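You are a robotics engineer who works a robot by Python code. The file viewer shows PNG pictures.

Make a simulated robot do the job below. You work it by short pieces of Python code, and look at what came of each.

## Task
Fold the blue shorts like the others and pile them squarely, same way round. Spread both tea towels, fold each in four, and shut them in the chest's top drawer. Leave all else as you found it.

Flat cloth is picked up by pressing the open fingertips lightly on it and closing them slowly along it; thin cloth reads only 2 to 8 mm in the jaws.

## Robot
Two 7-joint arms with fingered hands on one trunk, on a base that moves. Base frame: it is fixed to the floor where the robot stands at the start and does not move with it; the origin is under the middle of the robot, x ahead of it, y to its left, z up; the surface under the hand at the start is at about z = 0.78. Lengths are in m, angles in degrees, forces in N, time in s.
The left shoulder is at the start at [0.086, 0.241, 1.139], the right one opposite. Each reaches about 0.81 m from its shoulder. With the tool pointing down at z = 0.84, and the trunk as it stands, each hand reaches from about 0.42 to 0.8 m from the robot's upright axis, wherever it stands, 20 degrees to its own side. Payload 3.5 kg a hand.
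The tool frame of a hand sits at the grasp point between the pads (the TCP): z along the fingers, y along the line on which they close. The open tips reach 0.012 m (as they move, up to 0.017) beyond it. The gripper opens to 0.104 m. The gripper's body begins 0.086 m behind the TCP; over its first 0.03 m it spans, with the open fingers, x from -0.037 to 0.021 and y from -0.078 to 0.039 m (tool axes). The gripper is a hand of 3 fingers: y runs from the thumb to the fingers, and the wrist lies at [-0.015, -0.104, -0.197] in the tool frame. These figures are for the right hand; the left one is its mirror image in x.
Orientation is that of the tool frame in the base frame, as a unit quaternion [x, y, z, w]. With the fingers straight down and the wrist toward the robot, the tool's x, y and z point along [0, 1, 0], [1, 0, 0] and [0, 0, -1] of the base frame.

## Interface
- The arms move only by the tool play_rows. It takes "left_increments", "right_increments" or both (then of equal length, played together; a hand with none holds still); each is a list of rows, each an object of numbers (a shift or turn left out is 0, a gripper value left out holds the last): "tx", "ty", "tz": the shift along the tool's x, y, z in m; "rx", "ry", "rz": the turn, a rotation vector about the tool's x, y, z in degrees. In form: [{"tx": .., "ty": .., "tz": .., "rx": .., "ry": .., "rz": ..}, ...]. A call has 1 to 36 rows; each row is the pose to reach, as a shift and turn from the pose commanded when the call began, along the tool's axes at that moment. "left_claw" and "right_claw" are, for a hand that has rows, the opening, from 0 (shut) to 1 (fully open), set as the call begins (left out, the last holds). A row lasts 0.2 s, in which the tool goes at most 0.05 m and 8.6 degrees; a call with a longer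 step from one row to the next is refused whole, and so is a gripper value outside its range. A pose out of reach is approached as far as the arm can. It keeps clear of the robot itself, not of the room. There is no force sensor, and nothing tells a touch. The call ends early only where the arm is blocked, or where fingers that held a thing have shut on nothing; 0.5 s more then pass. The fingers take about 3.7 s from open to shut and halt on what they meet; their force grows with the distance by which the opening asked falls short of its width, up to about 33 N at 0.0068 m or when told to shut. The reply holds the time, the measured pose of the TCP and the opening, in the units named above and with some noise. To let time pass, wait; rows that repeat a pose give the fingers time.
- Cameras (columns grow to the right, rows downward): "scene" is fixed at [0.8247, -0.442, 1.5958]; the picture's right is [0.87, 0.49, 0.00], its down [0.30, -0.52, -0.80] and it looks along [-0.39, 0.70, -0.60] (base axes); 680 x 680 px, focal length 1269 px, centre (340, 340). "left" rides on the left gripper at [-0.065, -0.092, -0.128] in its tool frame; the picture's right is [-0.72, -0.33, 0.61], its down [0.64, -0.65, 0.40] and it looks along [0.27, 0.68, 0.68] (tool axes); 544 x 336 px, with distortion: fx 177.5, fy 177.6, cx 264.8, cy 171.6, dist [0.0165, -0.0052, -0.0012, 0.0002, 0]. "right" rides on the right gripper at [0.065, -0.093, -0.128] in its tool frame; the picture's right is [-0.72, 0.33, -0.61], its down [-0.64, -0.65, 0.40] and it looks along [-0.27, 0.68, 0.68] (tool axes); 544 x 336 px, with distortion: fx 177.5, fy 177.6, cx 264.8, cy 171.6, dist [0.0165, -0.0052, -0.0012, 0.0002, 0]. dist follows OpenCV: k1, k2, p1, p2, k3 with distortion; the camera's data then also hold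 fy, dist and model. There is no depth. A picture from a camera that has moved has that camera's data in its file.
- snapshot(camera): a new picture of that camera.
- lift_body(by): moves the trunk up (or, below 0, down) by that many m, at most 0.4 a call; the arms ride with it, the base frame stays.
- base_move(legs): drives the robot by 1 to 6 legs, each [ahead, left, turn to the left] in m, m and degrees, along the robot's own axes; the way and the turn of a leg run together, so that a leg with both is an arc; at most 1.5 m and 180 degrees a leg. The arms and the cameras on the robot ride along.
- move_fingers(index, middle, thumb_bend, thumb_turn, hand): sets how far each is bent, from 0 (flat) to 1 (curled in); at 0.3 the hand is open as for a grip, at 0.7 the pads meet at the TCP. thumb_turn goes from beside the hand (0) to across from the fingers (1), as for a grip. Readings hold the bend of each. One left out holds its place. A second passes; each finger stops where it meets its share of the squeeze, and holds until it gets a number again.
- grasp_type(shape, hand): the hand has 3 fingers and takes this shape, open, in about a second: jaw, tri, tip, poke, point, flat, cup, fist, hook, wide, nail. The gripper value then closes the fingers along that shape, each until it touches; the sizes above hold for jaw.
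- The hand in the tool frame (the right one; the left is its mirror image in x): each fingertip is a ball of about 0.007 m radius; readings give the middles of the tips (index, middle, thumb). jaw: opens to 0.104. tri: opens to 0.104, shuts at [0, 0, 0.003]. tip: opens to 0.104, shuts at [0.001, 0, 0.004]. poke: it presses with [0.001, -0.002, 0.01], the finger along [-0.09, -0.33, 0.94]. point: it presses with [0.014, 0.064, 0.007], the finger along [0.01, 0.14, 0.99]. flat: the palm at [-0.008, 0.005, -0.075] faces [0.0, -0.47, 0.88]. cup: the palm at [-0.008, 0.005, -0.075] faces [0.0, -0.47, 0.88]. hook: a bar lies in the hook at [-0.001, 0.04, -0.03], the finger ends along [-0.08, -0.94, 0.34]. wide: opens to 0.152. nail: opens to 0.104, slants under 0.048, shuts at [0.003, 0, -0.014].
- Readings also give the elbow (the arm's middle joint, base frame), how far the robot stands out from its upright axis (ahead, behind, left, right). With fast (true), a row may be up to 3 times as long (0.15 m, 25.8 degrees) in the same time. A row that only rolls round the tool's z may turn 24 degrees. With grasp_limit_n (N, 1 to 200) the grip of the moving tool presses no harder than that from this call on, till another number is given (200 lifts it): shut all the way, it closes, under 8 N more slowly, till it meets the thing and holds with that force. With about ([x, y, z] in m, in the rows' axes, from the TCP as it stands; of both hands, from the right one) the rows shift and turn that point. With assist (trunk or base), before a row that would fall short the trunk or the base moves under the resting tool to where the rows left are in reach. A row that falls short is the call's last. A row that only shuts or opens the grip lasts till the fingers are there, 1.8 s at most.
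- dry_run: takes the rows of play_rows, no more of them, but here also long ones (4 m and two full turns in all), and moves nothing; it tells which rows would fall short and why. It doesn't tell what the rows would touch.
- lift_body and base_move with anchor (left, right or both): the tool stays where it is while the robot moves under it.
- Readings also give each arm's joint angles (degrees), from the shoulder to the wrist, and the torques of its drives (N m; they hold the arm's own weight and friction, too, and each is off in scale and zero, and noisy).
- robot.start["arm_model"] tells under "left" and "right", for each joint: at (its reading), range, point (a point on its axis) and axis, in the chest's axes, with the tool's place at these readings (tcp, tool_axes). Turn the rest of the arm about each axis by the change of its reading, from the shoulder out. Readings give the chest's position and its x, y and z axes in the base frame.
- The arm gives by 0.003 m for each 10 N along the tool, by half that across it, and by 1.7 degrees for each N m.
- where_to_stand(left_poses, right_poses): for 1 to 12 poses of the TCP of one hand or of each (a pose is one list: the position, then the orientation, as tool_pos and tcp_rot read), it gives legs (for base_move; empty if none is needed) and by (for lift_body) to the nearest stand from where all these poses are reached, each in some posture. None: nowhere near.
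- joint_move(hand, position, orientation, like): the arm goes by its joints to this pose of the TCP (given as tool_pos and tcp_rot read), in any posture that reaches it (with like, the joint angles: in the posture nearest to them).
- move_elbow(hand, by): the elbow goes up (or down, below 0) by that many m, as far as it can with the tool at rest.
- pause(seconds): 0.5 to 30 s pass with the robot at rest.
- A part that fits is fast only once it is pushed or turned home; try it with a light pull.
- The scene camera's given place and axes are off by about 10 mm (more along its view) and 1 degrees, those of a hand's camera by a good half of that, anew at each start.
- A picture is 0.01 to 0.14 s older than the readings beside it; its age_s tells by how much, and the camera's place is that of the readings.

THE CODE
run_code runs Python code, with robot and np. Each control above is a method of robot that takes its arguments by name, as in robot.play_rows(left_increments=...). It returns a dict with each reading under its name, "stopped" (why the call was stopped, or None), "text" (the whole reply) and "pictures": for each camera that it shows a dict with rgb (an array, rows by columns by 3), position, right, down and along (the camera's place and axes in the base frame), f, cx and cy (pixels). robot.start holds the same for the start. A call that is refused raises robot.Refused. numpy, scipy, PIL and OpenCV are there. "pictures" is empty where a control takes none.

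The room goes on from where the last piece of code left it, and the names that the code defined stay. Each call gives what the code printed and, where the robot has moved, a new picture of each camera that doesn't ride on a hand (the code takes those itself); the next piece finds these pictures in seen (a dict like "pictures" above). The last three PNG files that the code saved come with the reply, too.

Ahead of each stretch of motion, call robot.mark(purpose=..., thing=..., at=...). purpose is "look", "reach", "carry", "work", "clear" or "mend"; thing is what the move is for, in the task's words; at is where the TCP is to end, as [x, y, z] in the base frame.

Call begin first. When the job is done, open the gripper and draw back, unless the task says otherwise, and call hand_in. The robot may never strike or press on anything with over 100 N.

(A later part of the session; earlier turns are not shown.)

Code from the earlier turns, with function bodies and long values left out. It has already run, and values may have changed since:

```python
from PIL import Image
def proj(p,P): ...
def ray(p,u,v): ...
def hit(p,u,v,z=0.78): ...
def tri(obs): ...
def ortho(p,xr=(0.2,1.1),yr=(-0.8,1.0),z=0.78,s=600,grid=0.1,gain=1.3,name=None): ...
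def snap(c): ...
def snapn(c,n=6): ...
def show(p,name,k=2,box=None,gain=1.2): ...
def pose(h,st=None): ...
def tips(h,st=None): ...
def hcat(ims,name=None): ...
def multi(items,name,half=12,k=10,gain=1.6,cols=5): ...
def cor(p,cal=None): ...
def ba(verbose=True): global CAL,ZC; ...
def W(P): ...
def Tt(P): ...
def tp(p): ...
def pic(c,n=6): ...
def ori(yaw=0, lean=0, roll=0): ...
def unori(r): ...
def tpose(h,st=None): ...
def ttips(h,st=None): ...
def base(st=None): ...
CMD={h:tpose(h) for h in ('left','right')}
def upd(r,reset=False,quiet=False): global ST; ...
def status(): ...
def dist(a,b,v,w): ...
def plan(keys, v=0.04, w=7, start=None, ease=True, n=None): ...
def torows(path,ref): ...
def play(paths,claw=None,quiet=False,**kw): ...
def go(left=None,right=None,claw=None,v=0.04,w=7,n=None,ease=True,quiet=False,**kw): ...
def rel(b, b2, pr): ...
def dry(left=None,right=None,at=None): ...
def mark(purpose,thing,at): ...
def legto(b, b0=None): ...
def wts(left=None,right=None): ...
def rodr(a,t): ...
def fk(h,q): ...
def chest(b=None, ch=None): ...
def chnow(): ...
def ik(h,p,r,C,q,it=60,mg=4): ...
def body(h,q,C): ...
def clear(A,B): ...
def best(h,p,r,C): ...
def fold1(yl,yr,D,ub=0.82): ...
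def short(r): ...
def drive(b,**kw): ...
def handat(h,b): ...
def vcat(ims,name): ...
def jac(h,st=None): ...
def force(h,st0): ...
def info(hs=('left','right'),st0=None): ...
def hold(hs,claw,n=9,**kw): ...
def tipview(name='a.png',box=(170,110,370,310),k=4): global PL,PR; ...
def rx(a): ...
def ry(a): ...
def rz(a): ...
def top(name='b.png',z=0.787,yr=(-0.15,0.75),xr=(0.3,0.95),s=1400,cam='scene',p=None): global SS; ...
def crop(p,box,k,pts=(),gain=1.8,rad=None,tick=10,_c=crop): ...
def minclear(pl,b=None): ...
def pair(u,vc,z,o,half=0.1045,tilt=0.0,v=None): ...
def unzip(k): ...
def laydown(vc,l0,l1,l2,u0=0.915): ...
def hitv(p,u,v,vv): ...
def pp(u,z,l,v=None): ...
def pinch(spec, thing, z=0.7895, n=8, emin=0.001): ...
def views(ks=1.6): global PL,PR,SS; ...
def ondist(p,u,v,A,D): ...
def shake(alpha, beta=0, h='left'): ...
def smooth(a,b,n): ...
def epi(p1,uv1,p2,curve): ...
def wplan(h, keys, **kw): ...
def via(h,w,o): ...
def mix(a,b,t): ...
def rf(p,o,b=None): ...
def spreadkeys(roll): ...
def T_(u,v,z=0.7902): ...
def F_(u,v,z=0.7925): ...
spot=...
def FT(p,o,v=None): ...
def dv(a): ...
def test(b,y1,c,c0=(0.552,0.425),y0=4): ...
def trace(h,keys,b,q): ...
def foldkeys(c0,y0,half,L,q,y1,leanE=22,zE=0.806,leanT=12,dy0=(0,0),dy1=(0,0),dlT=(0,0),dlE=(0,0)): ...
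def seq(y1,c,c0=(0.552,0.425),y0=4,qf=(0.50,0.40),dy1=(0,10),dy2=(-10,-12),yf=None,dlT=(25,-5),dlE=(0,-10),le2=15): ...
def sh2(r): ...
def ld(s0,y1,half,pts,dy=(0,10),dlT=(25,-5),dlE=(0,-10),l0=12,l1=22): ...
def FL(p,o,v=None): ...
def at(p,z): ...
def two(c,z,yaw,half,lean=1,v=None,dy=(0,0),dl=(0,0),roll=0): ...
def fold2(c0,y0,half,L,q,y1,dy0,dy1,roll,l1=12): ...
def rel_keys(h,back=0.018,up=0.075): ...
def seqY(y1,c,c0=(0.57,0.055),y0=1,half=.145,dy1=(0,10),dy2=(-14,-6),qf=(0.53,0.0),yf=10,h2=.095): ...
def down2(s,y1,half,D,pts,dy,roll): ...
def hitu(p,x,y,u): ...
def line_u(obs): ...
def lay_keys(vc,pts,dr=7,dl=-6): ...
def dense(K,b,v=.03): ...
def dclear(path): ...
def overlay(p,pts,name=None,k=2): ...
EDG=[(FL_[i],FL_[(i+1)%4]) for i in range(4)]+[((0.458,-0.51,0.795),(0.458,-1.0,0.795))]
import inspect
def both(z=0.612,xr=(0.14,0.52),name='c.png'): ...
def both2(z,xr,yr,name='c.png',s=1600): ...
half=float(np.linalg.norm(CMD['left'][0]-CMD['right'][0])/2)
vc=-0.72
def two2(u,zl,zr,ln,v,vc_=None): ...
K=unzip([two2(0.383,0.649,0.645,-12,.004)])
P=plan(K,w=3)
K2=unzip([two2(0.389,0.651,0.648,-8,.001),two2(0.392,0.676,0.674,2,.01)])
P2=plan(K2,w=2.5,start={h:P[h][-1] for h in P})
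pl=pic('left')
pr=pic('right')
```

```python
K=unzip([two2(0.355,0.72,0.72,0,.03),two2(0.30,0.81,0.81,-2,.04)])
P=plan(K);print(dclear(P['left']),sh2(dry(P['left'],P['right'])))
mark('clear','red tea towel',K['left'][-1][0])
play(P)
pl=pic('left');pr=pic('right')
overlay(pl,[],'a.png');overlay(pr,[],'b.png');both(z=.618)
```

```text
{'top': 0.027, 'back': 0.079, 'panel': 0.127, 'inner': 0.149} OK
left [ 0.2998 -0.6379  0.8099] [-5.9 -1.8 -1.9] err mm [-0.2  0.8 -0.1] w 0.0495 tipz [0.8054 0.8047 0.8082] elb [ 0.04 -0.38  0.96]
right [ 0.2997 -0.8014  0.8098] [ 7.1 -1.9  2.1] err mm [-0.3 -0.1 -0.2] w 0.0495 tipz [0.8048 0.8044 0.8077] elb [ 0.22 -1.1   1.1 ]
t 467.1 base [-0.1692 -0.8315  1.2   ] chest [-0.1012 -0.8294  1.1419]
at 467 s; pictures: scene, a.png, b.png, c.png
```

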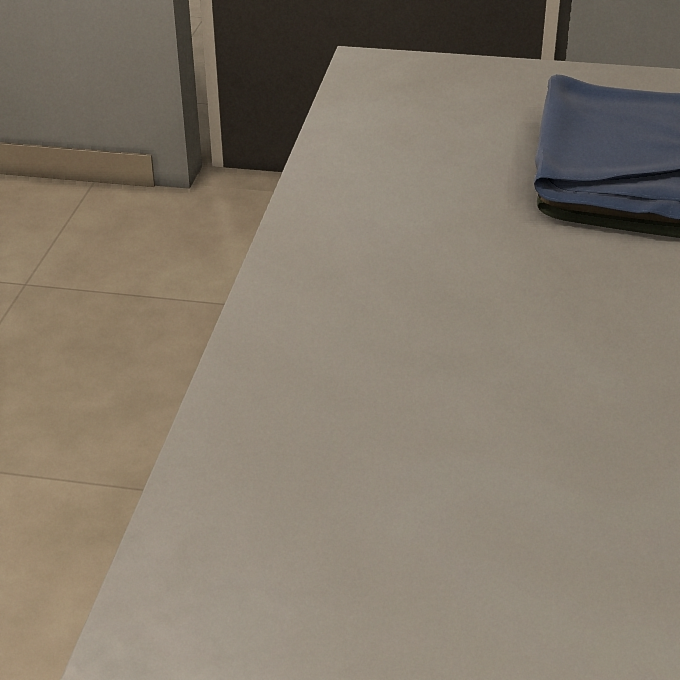

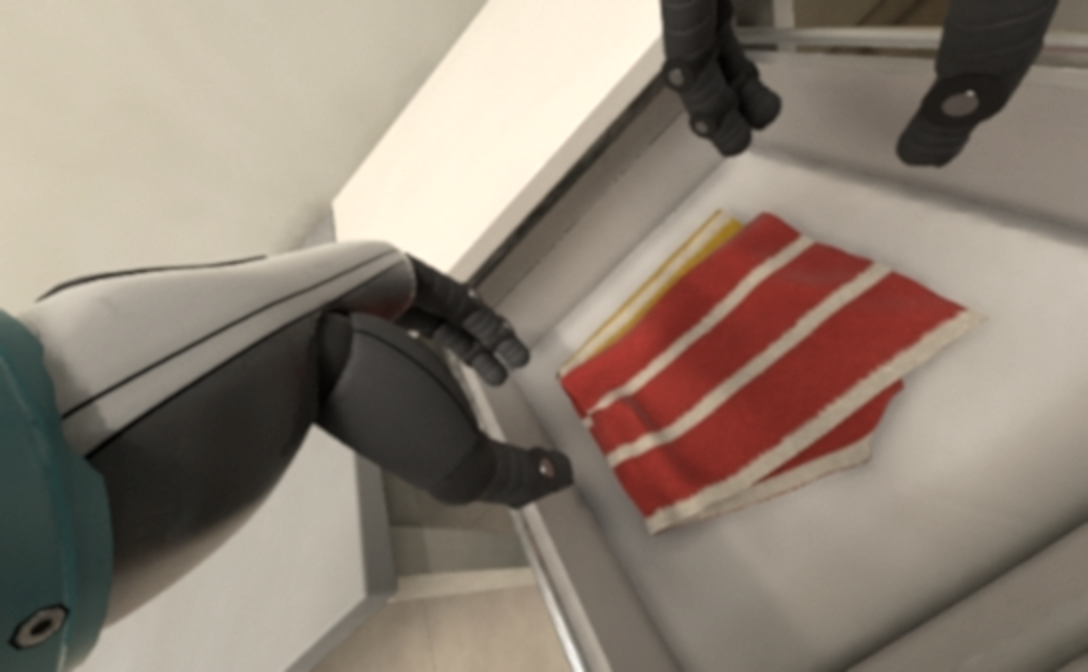

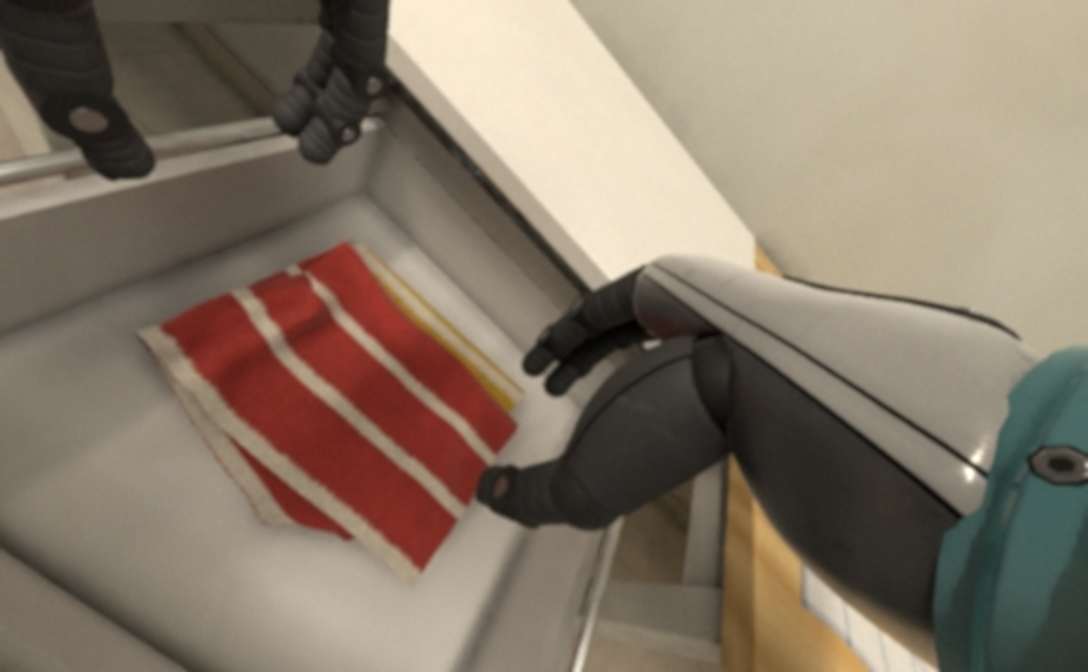

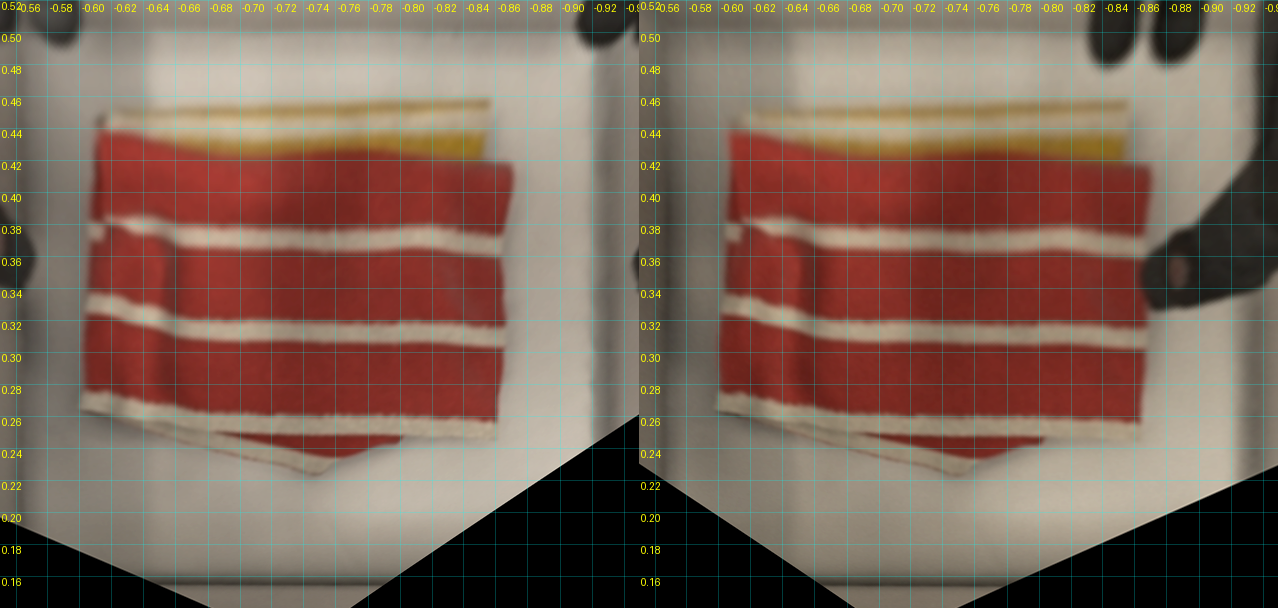

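```python
pl=pic('left',12);pr=pic('right',12)
a=ortho(tp(pl),xr=(0.19,0.33),yr=(-0.90,-0.58),z=.611,s=4000,grid=.02,gain=1.6)
b=ortho(tp(pr),xr=(0.19,0.33),yr=(-0.90,-0.58),z=.611,s=4000,grid=.02,gain=1.6)
M=Image.new('RGB',(a.width,a.height*2));M.paste(a,(0,0));M.paste(b,(0,a.height));M.save('c.png')
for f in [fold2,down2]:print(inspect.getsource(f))
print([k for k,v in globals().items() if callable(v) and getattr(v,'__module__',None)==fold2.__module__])
```

```text
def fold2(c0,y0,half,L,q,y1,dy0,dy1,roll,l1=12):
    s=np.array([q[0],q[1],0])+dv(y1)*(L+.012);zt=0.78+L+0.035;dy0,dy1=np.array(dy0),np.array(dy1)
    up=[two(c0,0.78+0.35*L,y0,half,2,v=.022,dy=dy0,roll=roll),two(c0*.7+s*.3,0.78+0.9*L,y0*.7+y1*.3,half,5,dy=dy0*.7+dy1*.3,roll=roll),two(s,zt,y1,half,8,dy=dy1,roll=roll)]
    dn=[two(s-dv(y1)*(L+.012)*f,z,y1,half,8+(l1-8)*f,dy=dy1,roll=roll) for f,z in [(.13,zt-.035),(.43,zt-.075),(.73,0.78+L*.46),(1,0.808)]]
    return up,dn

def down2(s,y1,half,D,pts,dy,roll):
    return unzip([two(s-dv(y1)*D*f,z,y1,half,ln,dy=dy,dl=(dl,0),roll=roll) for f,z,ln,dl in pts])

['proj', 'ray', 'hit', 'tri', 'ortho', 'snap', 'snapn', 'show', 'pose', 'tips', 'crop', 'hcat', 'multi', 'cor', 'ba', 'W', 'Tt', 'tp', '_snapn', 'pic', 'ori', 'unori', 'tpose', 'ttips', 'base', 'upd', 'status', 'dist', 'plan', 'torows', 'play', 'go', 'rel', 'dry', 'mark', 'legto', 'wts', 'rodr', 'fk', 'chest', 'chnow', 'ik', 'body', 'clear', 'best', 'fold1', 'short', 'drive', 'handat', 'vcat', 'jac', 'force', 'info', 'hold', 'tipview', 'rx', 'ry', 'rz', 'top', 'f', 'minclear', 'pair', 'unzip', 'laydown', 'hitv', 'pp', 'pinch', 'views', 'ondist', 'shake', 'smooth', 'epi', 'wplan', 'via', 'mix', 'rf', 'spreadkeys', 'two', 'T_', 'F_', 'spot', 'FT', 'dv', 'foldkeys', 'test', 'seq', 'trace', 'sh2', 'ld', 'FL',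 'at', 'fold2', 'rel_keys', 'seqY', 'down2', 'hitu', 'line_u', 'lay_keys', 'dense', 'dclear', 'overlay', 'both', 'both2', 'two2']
at 467 s; pictures: c.png
```

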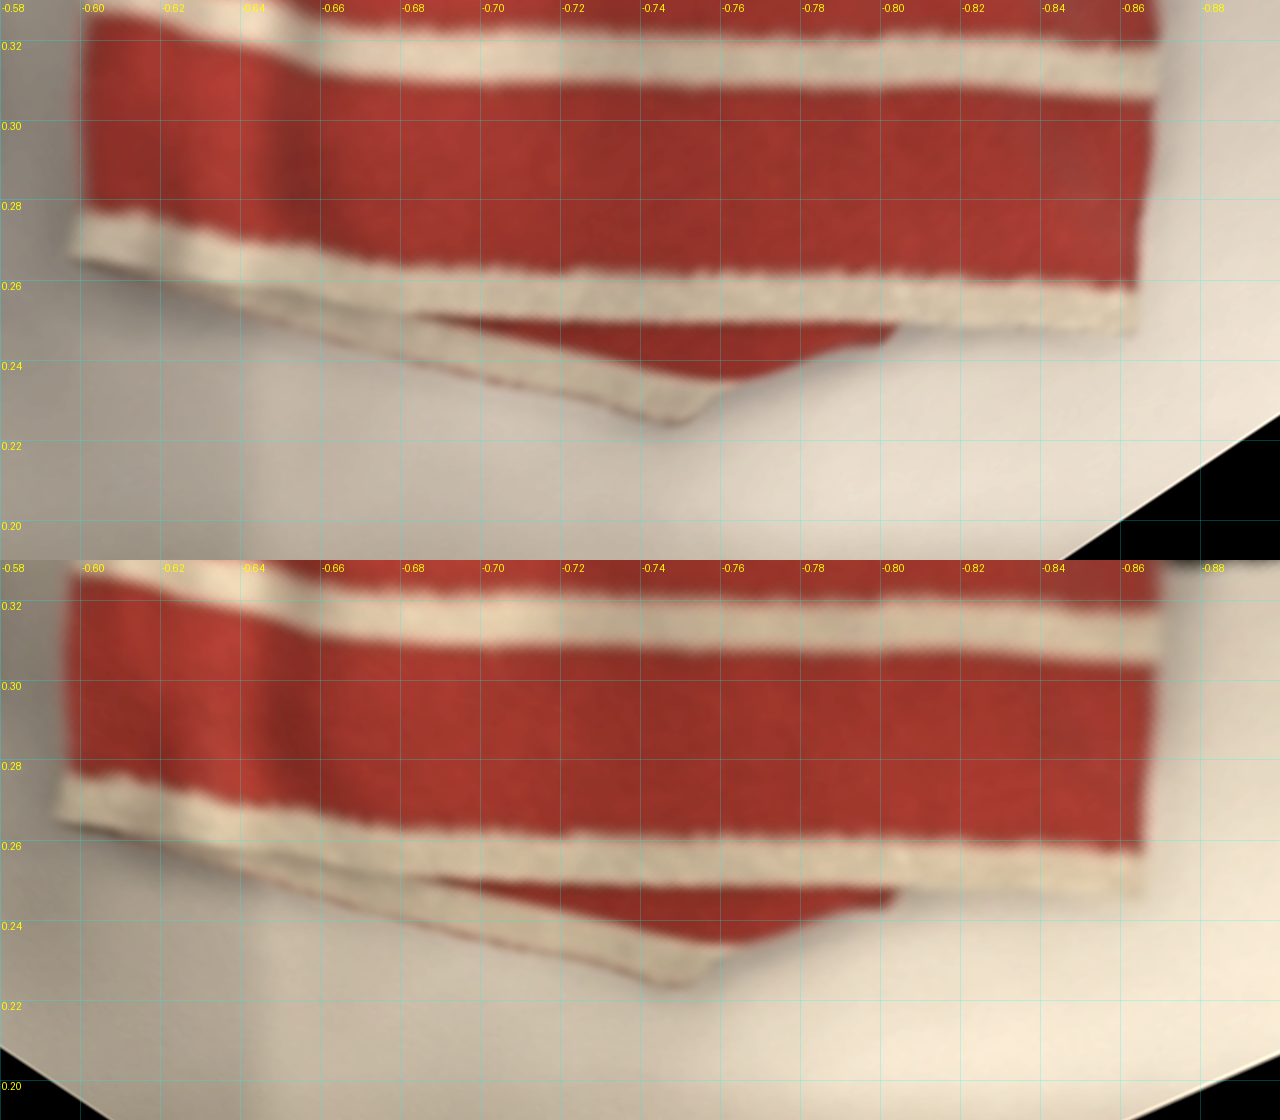

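```python
import linecache
ks=[k for k in linecache.cache if k.startswith('<') or 'piece' in k or 'code' in k]
print(len(ks),ks[:5],ks[-5:])
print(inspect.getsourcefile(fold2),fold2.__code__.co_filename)
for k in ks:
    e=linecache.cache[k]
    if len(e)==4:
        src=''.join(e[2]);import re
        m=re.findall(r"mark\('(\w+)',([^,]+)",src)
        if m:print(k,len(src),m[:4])
```

```text
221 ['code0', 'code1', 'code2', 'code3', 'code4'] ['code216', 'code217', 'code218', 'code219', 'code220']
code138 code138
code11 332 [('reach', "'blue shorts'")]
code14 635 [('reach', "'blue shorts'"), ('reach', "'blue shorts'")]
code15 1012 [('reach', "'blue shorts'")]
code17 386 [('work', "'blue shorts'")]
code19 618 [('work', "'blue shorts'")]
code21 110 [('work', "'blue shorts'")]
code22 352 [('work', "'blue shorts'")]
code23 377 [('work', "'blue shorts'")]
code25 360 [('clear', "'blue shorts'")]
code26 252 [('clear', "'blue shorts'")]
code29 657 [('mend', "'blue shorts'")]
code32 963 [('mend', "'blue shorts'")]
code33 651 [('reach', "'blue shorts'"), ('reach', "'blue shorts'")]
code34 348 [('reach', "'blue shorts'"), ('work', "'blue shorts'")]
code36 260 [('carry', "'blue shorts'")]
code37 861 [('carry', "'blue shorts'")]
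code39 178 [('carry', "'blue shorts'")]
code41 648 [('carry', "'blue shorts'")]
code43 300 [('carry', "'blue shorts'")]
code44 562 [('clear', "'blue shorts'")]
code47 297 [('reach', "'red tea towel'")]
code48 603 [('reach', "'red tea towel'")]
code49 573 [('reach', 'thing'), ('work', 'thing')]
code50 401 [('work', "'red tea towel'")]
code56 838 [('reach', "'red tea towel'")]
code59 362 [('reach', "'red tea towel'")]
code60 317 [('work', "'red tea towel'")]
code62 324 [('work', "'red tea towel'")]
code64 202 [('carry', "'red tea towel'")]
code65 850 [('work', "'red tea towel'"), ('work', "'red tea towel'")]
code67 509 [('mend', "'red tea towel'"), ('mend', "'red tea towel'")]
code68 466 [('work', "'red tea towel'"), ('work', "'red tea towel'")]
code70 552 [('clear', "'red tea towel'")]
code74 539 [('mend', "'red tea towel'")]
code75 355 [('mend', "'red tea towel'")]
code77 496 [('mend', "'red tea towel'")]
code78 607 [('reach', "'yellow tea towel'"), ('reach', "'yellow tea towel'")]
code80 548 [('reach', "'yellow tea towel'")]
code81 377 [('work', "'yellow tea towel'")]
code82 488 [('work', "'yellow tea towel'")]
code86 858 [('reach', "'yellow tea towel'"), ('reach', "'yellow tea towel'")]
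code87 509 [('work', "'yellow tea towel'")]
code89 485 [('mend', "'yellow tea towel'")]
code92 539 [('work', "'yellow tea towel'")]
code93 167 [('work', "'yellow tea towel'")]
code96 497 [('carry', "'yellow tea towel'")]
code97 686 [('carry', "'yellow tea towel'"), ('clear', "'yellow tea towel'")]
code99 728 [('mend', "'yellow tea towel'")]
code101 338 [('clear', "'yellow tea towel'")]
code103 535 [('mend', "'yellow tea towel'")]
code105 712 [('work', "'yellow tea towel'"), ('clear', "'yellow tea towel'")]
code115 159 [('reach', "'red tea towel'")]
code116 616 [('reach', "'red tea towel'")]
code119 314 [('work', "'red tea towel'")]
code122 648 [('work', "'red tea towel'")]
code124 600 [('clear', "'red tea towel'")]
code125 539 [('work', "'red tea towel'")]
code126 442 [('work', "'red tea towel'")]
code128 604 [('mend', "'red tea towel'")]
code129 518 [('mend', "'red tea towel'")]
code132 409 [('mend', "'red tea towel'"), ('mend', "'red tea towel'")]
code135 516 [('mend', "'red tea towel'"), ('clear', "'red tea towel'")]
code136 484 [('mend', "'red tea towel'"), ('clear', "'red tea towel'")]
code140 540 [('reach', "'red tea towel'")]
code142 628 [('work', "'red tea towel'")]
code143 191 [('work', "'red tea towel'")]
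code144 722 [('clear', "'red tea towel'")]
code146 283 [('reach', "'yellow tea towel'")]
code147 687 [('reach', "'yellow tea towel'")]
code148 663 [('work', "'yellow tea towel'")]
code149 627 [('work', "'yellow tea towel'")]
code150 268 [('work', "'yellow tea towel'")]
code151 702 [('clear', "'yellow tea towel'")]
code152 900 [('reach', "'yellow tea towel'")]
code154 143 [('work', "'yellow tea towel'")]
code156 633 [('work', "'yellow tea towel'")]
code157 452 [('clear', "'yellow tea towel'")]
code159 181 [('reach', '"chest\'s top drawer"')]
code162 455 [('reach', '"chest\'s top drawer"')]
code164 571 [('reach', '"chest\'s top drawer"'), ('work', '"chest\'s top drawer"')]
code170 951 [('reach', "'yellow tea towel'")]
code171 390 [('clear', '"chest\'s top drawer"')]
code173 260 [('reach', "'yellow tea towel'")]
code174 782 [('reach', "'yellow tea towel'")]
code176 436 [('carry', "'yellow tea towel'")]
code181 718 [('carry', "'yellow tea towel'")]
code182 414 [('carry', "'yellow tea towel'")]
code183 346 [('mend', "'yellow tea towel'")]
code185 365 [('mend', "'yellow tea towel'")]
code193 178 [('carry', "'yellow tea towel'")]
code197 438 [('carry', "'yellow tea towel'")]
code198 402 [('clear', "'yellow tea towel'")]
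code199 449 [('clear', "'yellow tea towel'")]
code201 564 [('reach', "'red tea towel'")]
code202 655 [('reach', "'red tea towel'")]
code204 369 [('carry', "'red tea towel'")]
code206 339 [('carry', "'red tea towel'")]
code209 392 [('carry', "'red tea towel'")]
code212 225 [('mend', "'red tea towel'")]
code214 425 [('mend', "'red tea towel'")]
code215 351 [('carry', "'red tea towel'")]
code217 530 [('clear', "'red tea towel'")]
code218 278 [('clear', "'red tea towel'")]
at 467 s; pictures: none, as the robot has not moved
```

```python
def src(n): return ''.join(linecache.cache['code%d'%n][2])
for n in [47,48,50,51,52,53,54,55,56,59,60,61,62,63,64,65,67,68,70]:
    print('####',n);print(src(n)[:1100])
```

```text
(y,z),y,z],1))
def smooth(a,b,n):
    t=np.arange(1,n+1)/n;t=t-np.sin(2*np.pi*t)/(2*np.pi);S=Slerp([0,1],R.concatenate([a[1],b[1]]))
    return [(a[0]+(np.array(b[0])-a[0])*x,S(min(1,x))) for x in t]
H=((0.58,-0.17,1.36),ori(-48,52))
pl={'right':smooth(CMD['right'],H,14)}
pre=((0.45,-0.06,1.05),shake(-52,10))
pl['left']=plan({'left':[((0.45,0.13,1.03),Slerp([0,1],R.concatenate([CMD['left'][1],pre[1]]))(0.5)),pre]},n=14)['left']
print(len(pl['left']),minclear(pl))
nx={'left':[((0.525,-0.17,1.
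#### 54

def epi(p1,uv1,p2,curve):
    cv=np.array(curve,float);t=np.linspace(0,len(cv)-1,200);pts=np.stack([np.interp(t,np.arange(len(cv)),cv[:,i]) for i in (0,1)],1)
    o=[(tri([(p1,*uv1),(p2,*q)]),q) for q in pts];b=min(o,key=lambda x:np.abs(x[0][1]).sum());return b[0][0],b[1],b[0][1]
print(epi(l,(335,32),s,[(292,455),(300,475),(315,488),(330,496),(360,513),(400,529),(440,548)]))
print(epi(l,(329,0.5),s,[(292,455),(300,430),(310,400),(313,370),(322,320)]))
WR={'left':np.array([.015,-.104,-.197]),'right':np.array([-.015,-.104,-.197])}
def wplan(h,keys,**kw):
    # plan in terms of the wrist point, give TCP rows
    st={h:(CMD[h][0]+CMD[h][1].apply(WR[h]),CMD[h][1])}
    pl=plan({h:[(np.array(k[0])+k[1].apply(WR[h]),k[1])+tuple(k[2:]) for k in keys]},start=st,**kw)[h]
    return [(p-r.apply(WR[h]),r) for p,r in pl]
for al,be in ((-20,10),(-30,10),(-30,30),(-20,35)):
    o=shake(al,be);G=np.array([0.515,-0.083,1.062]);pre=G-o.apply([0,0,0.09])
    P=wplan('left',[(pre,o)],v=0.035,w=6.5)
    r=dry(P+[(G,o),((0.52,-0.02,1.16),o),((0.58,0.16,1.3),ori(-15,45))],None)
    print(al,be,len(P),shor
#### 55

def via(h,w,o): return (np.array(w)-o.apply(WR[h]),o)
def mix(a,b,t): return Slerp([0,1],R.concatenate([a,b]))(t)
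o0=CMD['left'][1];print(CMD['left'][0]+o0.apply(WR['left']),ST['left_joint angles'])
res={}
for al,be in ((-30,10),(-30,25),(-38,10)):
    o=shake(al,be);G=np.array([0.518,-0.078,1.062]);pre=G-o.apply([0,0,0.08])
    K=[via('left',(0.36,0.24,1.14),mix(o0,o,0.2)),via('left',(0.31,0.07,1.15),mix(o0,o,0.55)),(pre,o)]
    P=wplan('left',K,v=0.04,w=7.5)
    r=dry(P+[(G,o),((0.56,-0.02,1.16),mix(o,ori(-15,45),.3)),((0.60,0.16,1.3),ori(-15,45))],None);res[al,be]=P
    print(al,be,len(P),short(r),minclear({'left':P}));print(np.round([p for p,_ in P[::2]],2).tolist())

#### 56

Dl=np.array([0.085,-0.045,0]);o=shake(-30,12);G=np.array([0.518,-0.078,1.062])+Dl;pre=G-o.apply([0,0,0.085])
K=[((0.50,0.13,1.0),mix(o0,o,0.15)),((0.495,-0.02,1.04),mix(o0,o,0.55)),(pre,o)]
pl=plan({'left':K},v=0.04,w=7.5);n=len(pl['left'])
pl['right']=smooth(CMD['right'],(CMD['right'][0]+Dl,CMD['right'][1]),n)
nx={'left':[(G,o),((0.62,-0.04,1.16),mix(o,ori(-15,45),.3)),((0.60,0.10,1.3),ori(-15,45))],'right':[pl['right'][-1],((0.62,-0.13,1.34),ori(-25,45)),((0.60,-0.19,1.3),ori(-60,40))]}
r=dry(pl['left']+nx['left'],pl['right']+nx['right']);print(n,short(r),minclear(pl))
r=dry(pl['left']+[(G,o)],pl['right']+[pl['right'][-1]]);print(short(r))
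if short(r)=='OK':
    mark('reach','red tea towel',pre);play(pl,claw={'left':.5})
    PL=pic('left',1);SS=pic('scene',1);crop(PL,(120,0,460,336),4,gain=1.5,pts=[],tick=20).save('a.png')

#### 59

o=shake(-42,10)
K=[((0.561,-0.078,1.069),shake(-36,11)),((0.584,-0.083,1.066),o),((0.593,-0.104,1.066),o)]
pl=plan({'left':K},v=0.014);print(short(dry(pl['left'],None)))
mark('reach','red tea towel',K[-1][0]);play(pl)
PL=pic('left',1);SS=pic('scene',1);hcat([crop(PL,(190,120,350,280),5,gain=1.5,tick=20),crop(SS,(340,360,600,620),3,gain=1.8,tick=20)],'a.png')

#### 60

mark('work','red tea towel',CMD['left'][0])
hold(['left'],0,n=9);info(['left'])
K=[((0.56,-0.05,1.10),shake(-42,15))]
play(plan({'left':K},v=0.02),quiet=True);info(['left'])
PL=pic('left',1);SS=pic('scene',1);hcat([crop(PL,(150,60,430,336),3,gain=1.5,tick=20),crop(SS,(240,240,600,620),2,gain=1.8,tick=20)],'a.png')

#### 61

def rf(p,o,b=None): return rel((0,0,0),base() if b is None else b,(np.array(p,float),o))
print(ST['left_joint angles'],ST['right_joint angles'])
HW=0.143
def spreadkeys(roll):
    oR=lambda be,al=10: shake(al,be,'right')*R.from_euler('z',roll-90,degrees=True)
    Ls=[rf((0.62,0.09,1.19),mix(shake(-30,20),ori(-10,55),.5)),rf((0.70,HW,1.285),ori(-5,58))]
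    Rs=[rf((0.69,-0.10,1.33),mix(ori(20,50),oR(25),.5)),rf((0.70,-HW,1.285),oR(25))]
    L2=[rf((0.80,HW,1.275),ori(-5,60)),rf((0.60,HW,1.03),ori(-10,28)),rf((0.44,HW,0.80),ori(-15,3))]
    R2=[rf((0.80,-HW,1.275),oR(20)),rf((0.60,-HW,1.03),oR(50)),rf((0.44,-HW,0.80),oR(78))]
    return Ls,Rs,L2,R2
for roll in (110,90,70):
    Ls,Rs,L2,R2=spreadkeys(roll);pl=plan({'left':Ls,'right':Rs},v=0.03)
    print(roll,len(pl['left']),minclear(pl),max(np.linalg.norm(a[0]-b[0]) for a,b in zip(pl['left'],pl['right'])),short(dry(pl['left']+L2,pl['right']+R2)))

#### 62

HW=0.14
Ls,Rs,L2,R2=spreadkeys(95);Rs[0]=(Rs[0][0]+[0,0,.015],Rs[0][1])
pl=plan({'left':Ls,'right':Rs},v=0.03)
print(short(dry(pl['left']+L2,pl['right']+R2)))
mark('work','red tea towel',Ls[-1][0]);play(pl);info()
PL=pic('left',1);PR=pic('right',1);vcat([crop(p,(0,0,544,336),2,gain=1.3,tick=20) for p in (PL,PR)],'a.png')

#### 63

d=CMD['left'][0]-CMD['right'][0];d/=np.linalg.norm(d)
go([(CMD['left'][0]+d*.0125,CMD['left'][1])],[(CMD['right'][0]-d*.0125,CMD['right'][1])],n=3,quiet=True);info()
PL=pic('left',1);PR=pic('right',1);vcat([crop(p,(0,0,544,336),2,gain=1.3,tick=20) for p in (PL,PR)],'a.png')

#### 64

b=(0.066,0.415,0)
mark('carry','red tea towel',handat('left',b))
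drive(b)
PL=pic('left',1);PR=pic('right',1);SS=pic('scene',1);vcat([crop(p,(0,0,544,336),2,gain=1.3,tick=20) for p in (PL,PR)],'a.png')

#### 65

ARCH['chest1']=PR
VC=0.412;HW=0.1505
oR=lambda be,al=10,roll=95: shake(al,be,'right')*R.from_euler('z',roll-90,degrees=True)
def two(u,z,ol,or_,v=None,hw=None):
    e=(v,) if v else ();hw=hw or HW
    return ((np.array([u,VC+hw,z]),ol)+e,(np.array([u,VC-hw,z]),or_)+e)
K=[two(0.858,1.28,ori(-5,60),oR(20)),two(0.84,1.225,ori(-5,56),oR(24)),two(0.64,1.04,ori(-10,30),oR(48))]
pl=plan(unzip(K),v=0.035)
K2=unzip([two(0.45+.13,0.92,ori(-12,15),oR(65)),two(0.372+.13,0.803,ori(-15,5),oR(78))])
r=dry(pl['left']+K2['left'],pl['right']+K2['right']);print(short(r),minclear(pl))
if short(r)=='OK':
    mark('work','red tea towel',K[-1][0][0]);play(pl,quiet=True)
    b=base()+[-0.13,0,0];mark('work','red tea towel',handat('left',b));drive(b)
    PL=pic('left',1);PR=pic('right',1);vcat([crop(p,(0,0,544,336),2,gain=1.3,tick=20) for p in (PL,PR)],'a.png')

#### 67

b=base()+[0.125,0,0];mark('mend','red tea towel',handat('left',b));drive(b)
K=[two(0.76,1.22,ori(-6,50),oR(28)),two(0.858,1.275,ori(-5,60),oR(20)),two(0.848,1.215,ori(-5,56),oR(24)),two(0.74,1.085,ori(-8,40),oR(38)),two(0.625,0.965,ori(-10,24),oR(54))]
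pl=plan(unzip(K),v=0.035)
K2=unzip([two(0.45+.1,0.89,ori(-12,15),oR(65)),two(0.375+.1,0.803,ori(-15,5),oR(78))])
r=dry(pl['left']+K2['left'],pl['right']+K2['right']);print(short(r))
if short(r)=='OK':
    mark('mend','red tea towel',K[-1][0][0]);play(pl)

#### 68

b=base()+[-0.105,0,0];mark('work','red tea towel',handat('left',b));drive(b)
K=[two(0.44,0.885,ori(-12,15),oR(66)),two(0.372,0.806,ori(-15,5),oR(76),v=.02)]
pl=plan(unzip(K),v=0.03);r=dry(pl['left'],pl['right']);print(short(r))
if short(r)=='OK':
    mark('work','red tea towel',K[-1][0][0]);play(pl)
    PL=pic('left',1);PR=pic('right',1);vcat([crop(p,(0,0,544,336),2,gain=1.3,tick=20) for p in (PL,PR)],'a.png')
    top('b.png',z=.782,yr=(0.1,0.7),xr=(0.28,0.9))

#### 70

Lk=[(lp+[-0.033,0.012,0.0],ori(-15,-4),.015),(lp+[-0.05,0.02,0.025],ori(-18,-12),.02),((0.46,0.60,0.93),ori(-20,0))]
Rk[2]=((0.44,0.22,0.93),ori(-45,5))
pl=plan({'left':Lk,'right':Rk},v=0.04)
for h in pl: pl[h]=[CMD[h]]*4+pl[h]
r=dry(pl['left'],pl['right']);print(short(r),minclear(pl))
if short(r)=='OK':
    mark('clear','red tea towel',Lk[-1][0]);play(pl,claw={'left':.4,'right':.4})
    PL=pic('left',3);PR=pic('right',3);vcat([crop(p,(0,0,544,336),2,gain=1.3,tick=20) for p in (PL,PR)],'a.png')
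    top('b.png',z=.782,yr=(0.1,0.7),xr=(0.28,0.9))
at 467 s; pictures: none, as the robot has not moved
```

```python
B3={'panel':((0.115,0.137),(-0.99,-0.51),(0.57,0.771)),'inner':((0.137,0.157),(-0.95,-0.55),(0.6,0.705)),'lwall':((0.137,0.5),(-0.568,-0.53),(0.6,0.725)),'rwall':((0.137,0.5),(-0.975,-0.935),(0.6,0.725)),'top':((0.456,0.93),(-1.0,-0.51),(0.772,0.797)),'table':((0.305,1.0),(-0.455,1.17),(0.74,0.78))}
def spheres(h):
    s=1 if h=='right' else -1
    S=[((0,0.03,-0.005),.012),((0,-0.03,-0.005),.012),((0,0.04,-0.05),.024),((0,-0.04,-0.05),.02),((-.005*s,0.02,-0.095),.03),((-.008*s,-0.045,-0.1),.035),((-.01*s,-0.05,-0.145),.045),((-.015*s,-0.104,-0.197),.055),((.068*s,-0.10,-0.136),.028),((.04*s,-0.11,-0.16),.025)]
    return np.array([x[0] for x in S]),np.array([x[1] for x in S])
def clear3(h,path):
    C,Rr=spheres(h);out={k:9 for k in B3}
    for x in path:
        X=x[0]+x[1].apply(C)
        for k,b in B3.items():
            b=np.array(b);d=np.linalg.norm(np.maximum(0,np.maximum(b[:,0]-X,X-b[:,1])),axis=1)-Rr;out[k]=min(out[k],d.min())
    return {k:round(float(v),3) for k,v in out.items()}
g=np.array([0.238,-0.742,0.6135])
Rk=[((0.33,-0.92,0.88),ori(0,0)),((0.33,-0.99,0.93),ori(-5,2))]
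for yw_,rl in [(-90,-10),(-90,-16),(-100,-10),(-105,-8),(-80,-16),(-70,-20)]:
    o=ori(yw_,0,rl)
    Lk=[((0.275,-0.68,0.83),ori(yw_*.5,0,rl*.5)),(g+[.015,0.01,.14],o),(g+[0,0,.03],o),(g,o)]
    P=plan({'left':Lk});print(yw_,rl,len(P['left']),clear3('left',P['left']),sh2(dry(P['left'],None)))
```

```text
-90 -10 19 {'panel': 0.03, 'inner': 0.038, 'lwall': 0.051, 'rwall': 0.129, 'top': 0.11, 'table': 0.131} OK
-90 -16 19 {'panel': 0.045, 'inner': 0.051, 'lwall': 0.047, 'rwall': 0.129, 'top': 0.094, 'table': 0.129} OK
-100 -10 21 {'panel': 0.048, 'inner': 0.05, 'lwall': 0.048, 'rwall': 0.128, 'top': 0.097, 'table': 0.14} OK
-105 -8 22 {'panel': 0.052, 'inner': 0.052, 'lwall': 0.045, 'rwall': 0.129, 'top': 0.096, 'table': 0.144} OK
-80 -16 18 {'panel': 0.028, 'inner': 0.04, 'lwall': 0.04, 'rwall': 0.132, 'top': 0.11, 'table': 0.12} OK
-70 -20 16 {'panel': 0.022, 'inner': 0.039, 'lwall': 0.029, 'rwall': 0.137, 'top': 0.111, 'table': 0.109} OK
at 467 s; pictures: scene
```

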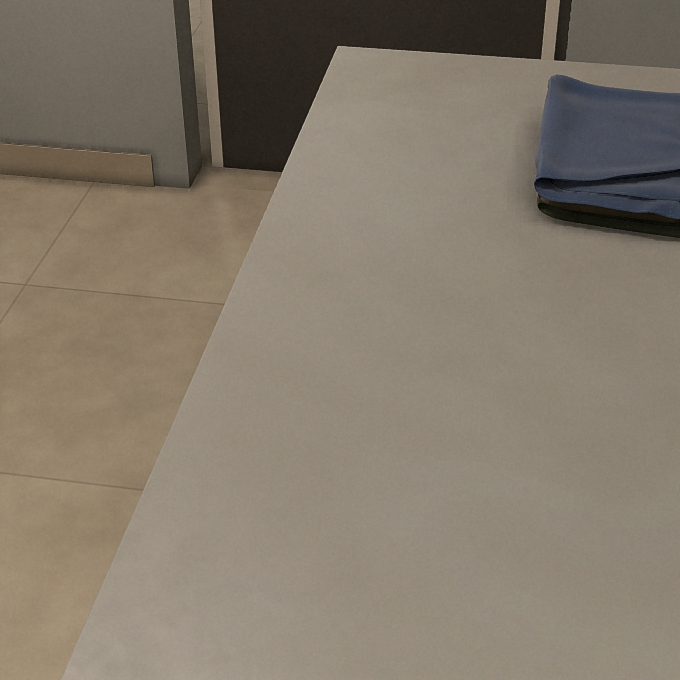

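```python
g=np.array([0.2365,-0.731,0]);o=ori(-97,0,-10)
Lk=[((0.285,-0.655,0.825),ori(-40,0,-5)),(g+[.025,0.012,.765],ori(-92,0,-10)),(g+[0.004,0,.68],o),(g+[0,0,.645],o,.02)]
PL_=plan({'left':Lk},w=7.5)['left'];n=len(PL_)
PR_=plan({'right':[((0.30,-0.90,0.86),ori(6,-2,2)),((0.29,-0.985,0.90),ori(8,-6,6))]},n=9)['right'];PR_=PR_+[PR_[-1]]*(n-len(PR_))
P={'left':PL_,'right':PR_}
print(n,clear3('left',PL_),clear3('right',PR_),minclear(P),sh2(dry(PL_,PR_)))
```

```text
18 {'panel': 0.043, 'inner': 0.059, 'lwall': 0.06, 'rwall': 0.139, 'top': 0.108, 'table': 0.133} {'panel': 0.131, 'inner': 0.151, 'lwall': 0.247, 'rwall': 0.129, 'top': 0.109, 'table': 0.34} 0.028 OK
at 467 s; pictures: scene
```

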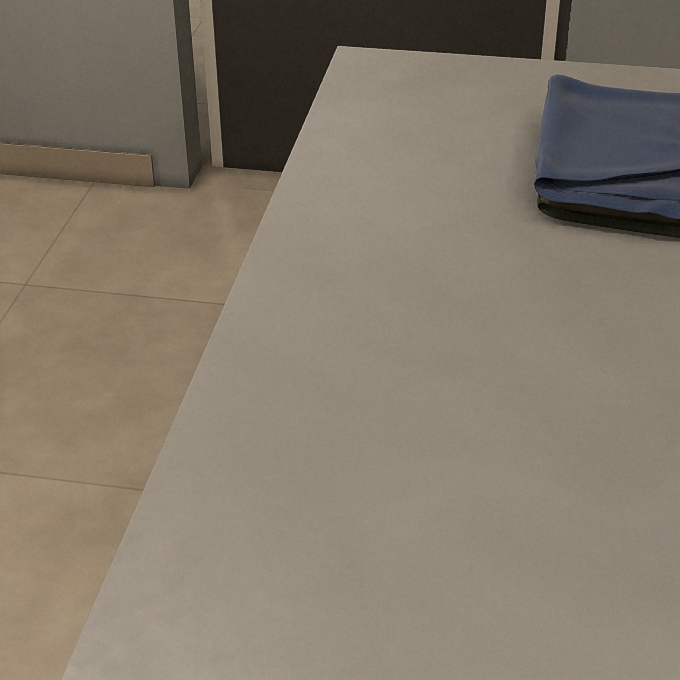

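```python
mark('mend','red tea towel',g+[0,0,.618])
play(P,claw={'left':.36})
pl=pic('left');pr=pic('right')
a=spot(pl,'left',z=.612,r=.07);overlay(pl,[],'a.png');overlay(pr,[],'b.png')
b=ortho(tp(pr),xr=(g[0]-.07,g[0]+.07),yr=(g[1]-.07,g[1]+.07),z=.612,s=4000,grid=.02,gain=1.5)
M=Image.new('RGB',(a.width*2,a.height));M.paste(a,(0,0));M.paste(b,(a.width,0));M.save('c.png');print(ttips('left'))
```

```text
left [ 0.237  -0.7303  0.6451] [-97.2   0.   -9.8] err mm [0.5 0.7 0.1] w 0.0352 tipz [0.6423 0.6389 0.6429] elb [ 0.09 -0.47  0.92]
right [ 0.2902 -0.9846  0.8999] [ 8.1 -5.9  5.9] err mm [ 0.2  0.4 -0.1] w 0.0495 tipz [0.8931 0.8915 0.9001] elb [ 0.13 -1.29  1.17]
t 471.1 base [-0.1692 -0.8315  1.2   ] chest [-0.1013 -0.8295  1.1421]
[[ 0.2272 -0.7557  0.6423]
 [ 0.244  -0.7571  0.6389]
 [ 0.2396 -0.7045  0.6429]]
at 471 s; pictures: scene, a.png, b.png, c.png
```

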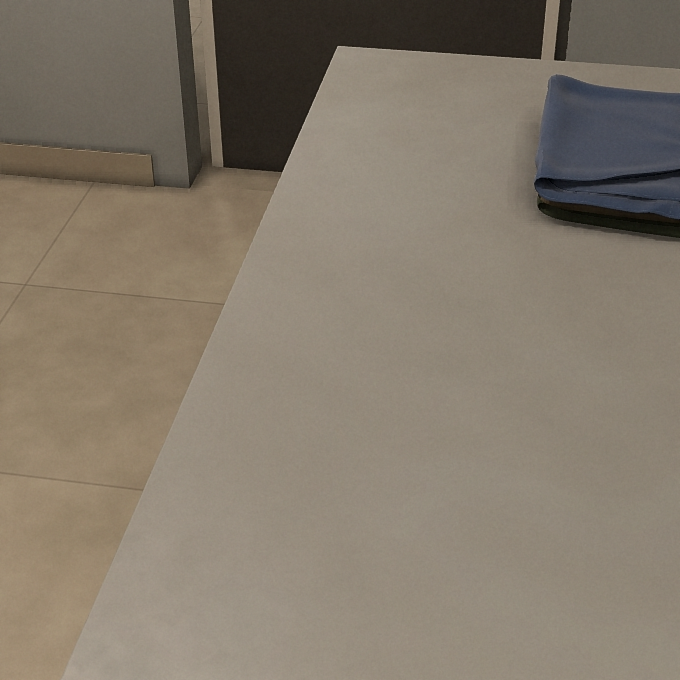

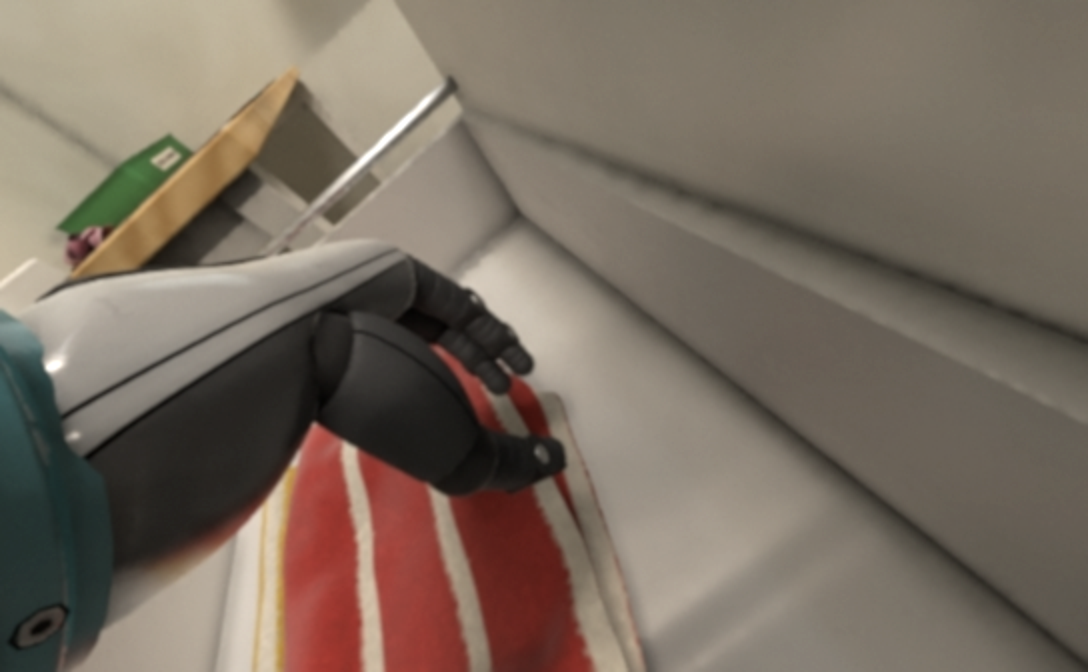

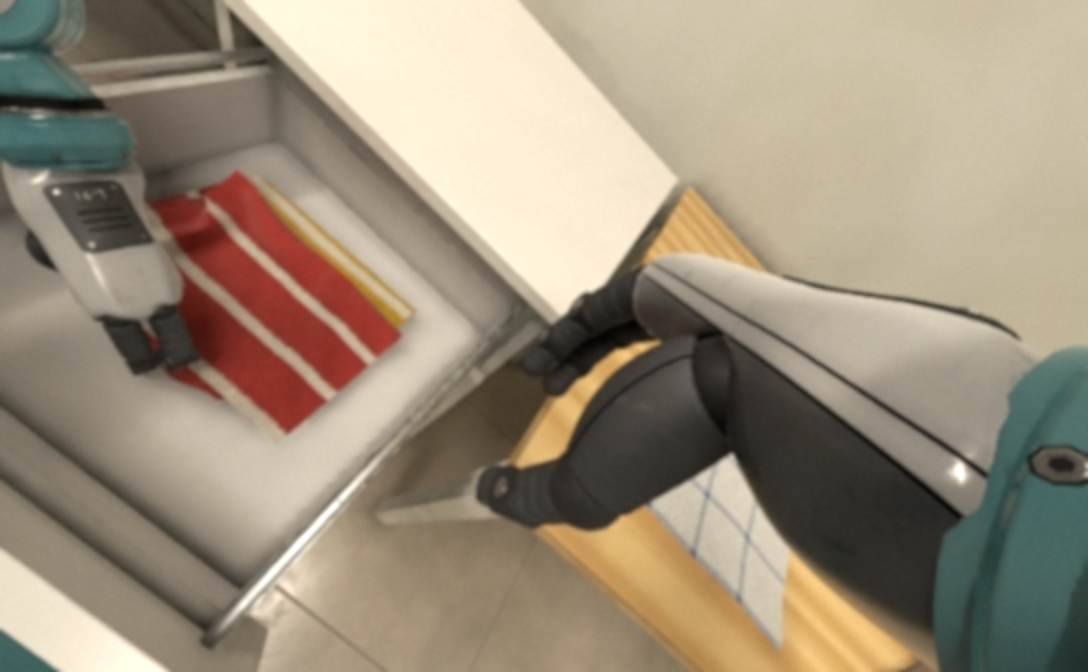

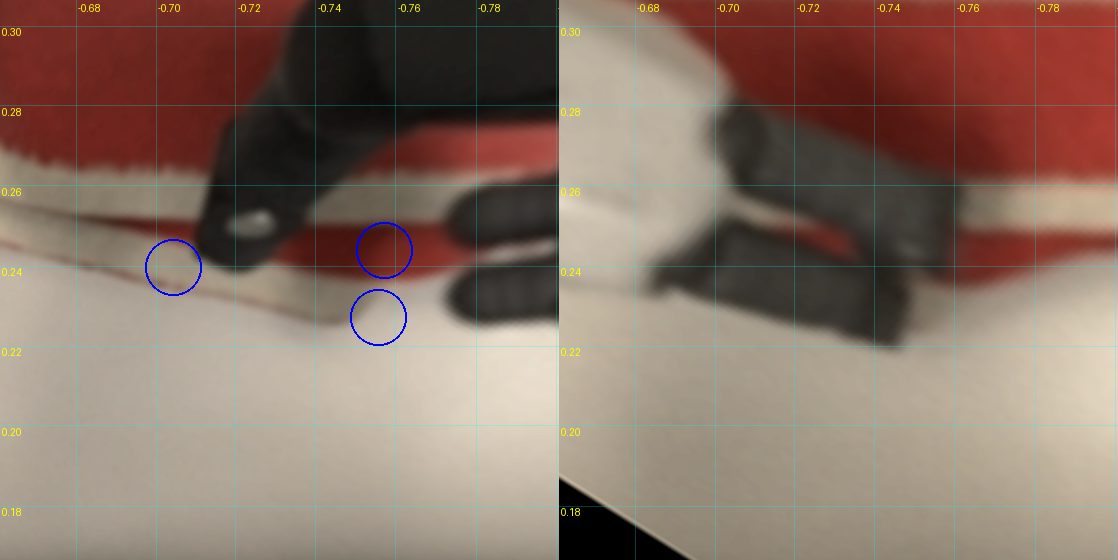

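```python
g=np.array([0.2365,-0.730,0])
go([(g+[0,0,.628],o,.012),(g+[0,0,.6185],o,.005)],None,quiet=True);info(['left'])
z=.6185
while tpose('left')[0][2]-CMD['left'][0][2]<0.0012 and z>0.606:
    z-=.003;play({'left':[(g+[0,0,z],o)]},quiet=True);info(['left'])
print(z)
```

```text
left cmdz 0.6185 err [0.1 0.8 0.7] w 0.0352 tips [[26.4, 3.9], [25.7, 4.4], [-26.0, 2.2]] low [0.6094 0.606  0.61  ] F 
  left cmdz 0.6155 err [0.  0.6 0.4] w 0.0352 tips [[26.4, 3.9], [25.7, 4.4], [-26.0, 2.2]] low [0.6061 0.6027 0.6067] F 
  left cmdz 0.6125 err [0.2 0.2 1.4] w 0.0352 tips [[26.4, 3.9], [25.3, 4.2], [-26.0, 2.2]] low [0.6041 0.6009 0.6047] F 
0.6125
at 473 s; pictures: scene
```

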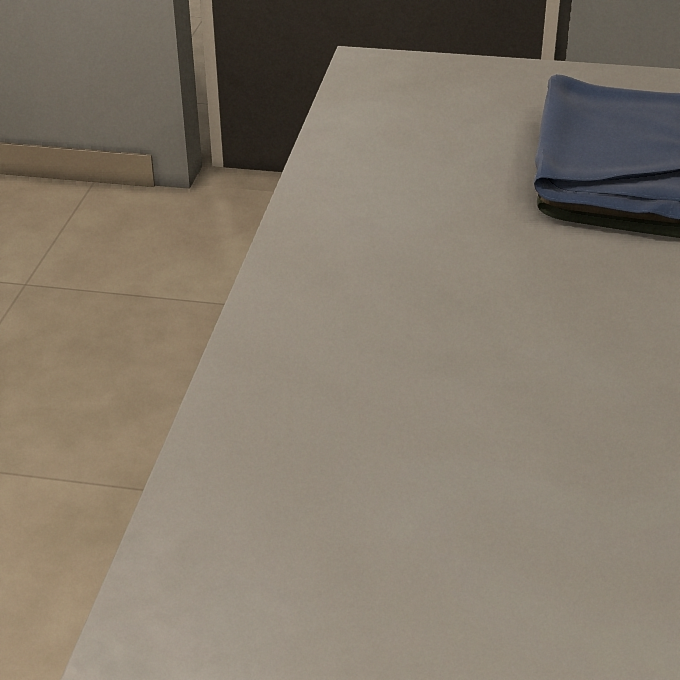

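```python
o=ori(-97,3,-7);print(clear3('left',[(g+[0,0,.609],o)]))
play({'left':[(g+[0,0,.6105],ori(-97,1.5,-8.5)),(g+[0,0,.609],o)]},quiet=True);info(['left'])
if tpose('left')[0][2]-CMD['left'][0][2]>0.0009:
    hold(['left'],0,n=8);info(['left'])
pl=pic('left');pr=pic('right');overlay(pl,[],'a.png');overlay(pr,[],'b.png')
```

```text
{'panel': 0.033, 'inner': 0.031, 'lwall': 0.026, 'rwall': 0.143, 'top': 0.113, 'table': 0.113}
  left cmdz 0.6090 err [1.  0.7 4.3] w 0.037 tips [[26.4, 3.9], [26.8, 4.1], [-26.2, 3.1]] low [0.6043 0.6021 0.6022] F 
  left cmdz 0.6090 err [1.6 0.  4.3] w 0.0 tips [[0.9, 2.9], [0.6, 2.6], [-9.7, 1.8]] low [0.6041 0.6025 0.6037] F
at 478 s; pictures: scene, a.png, b.png
```

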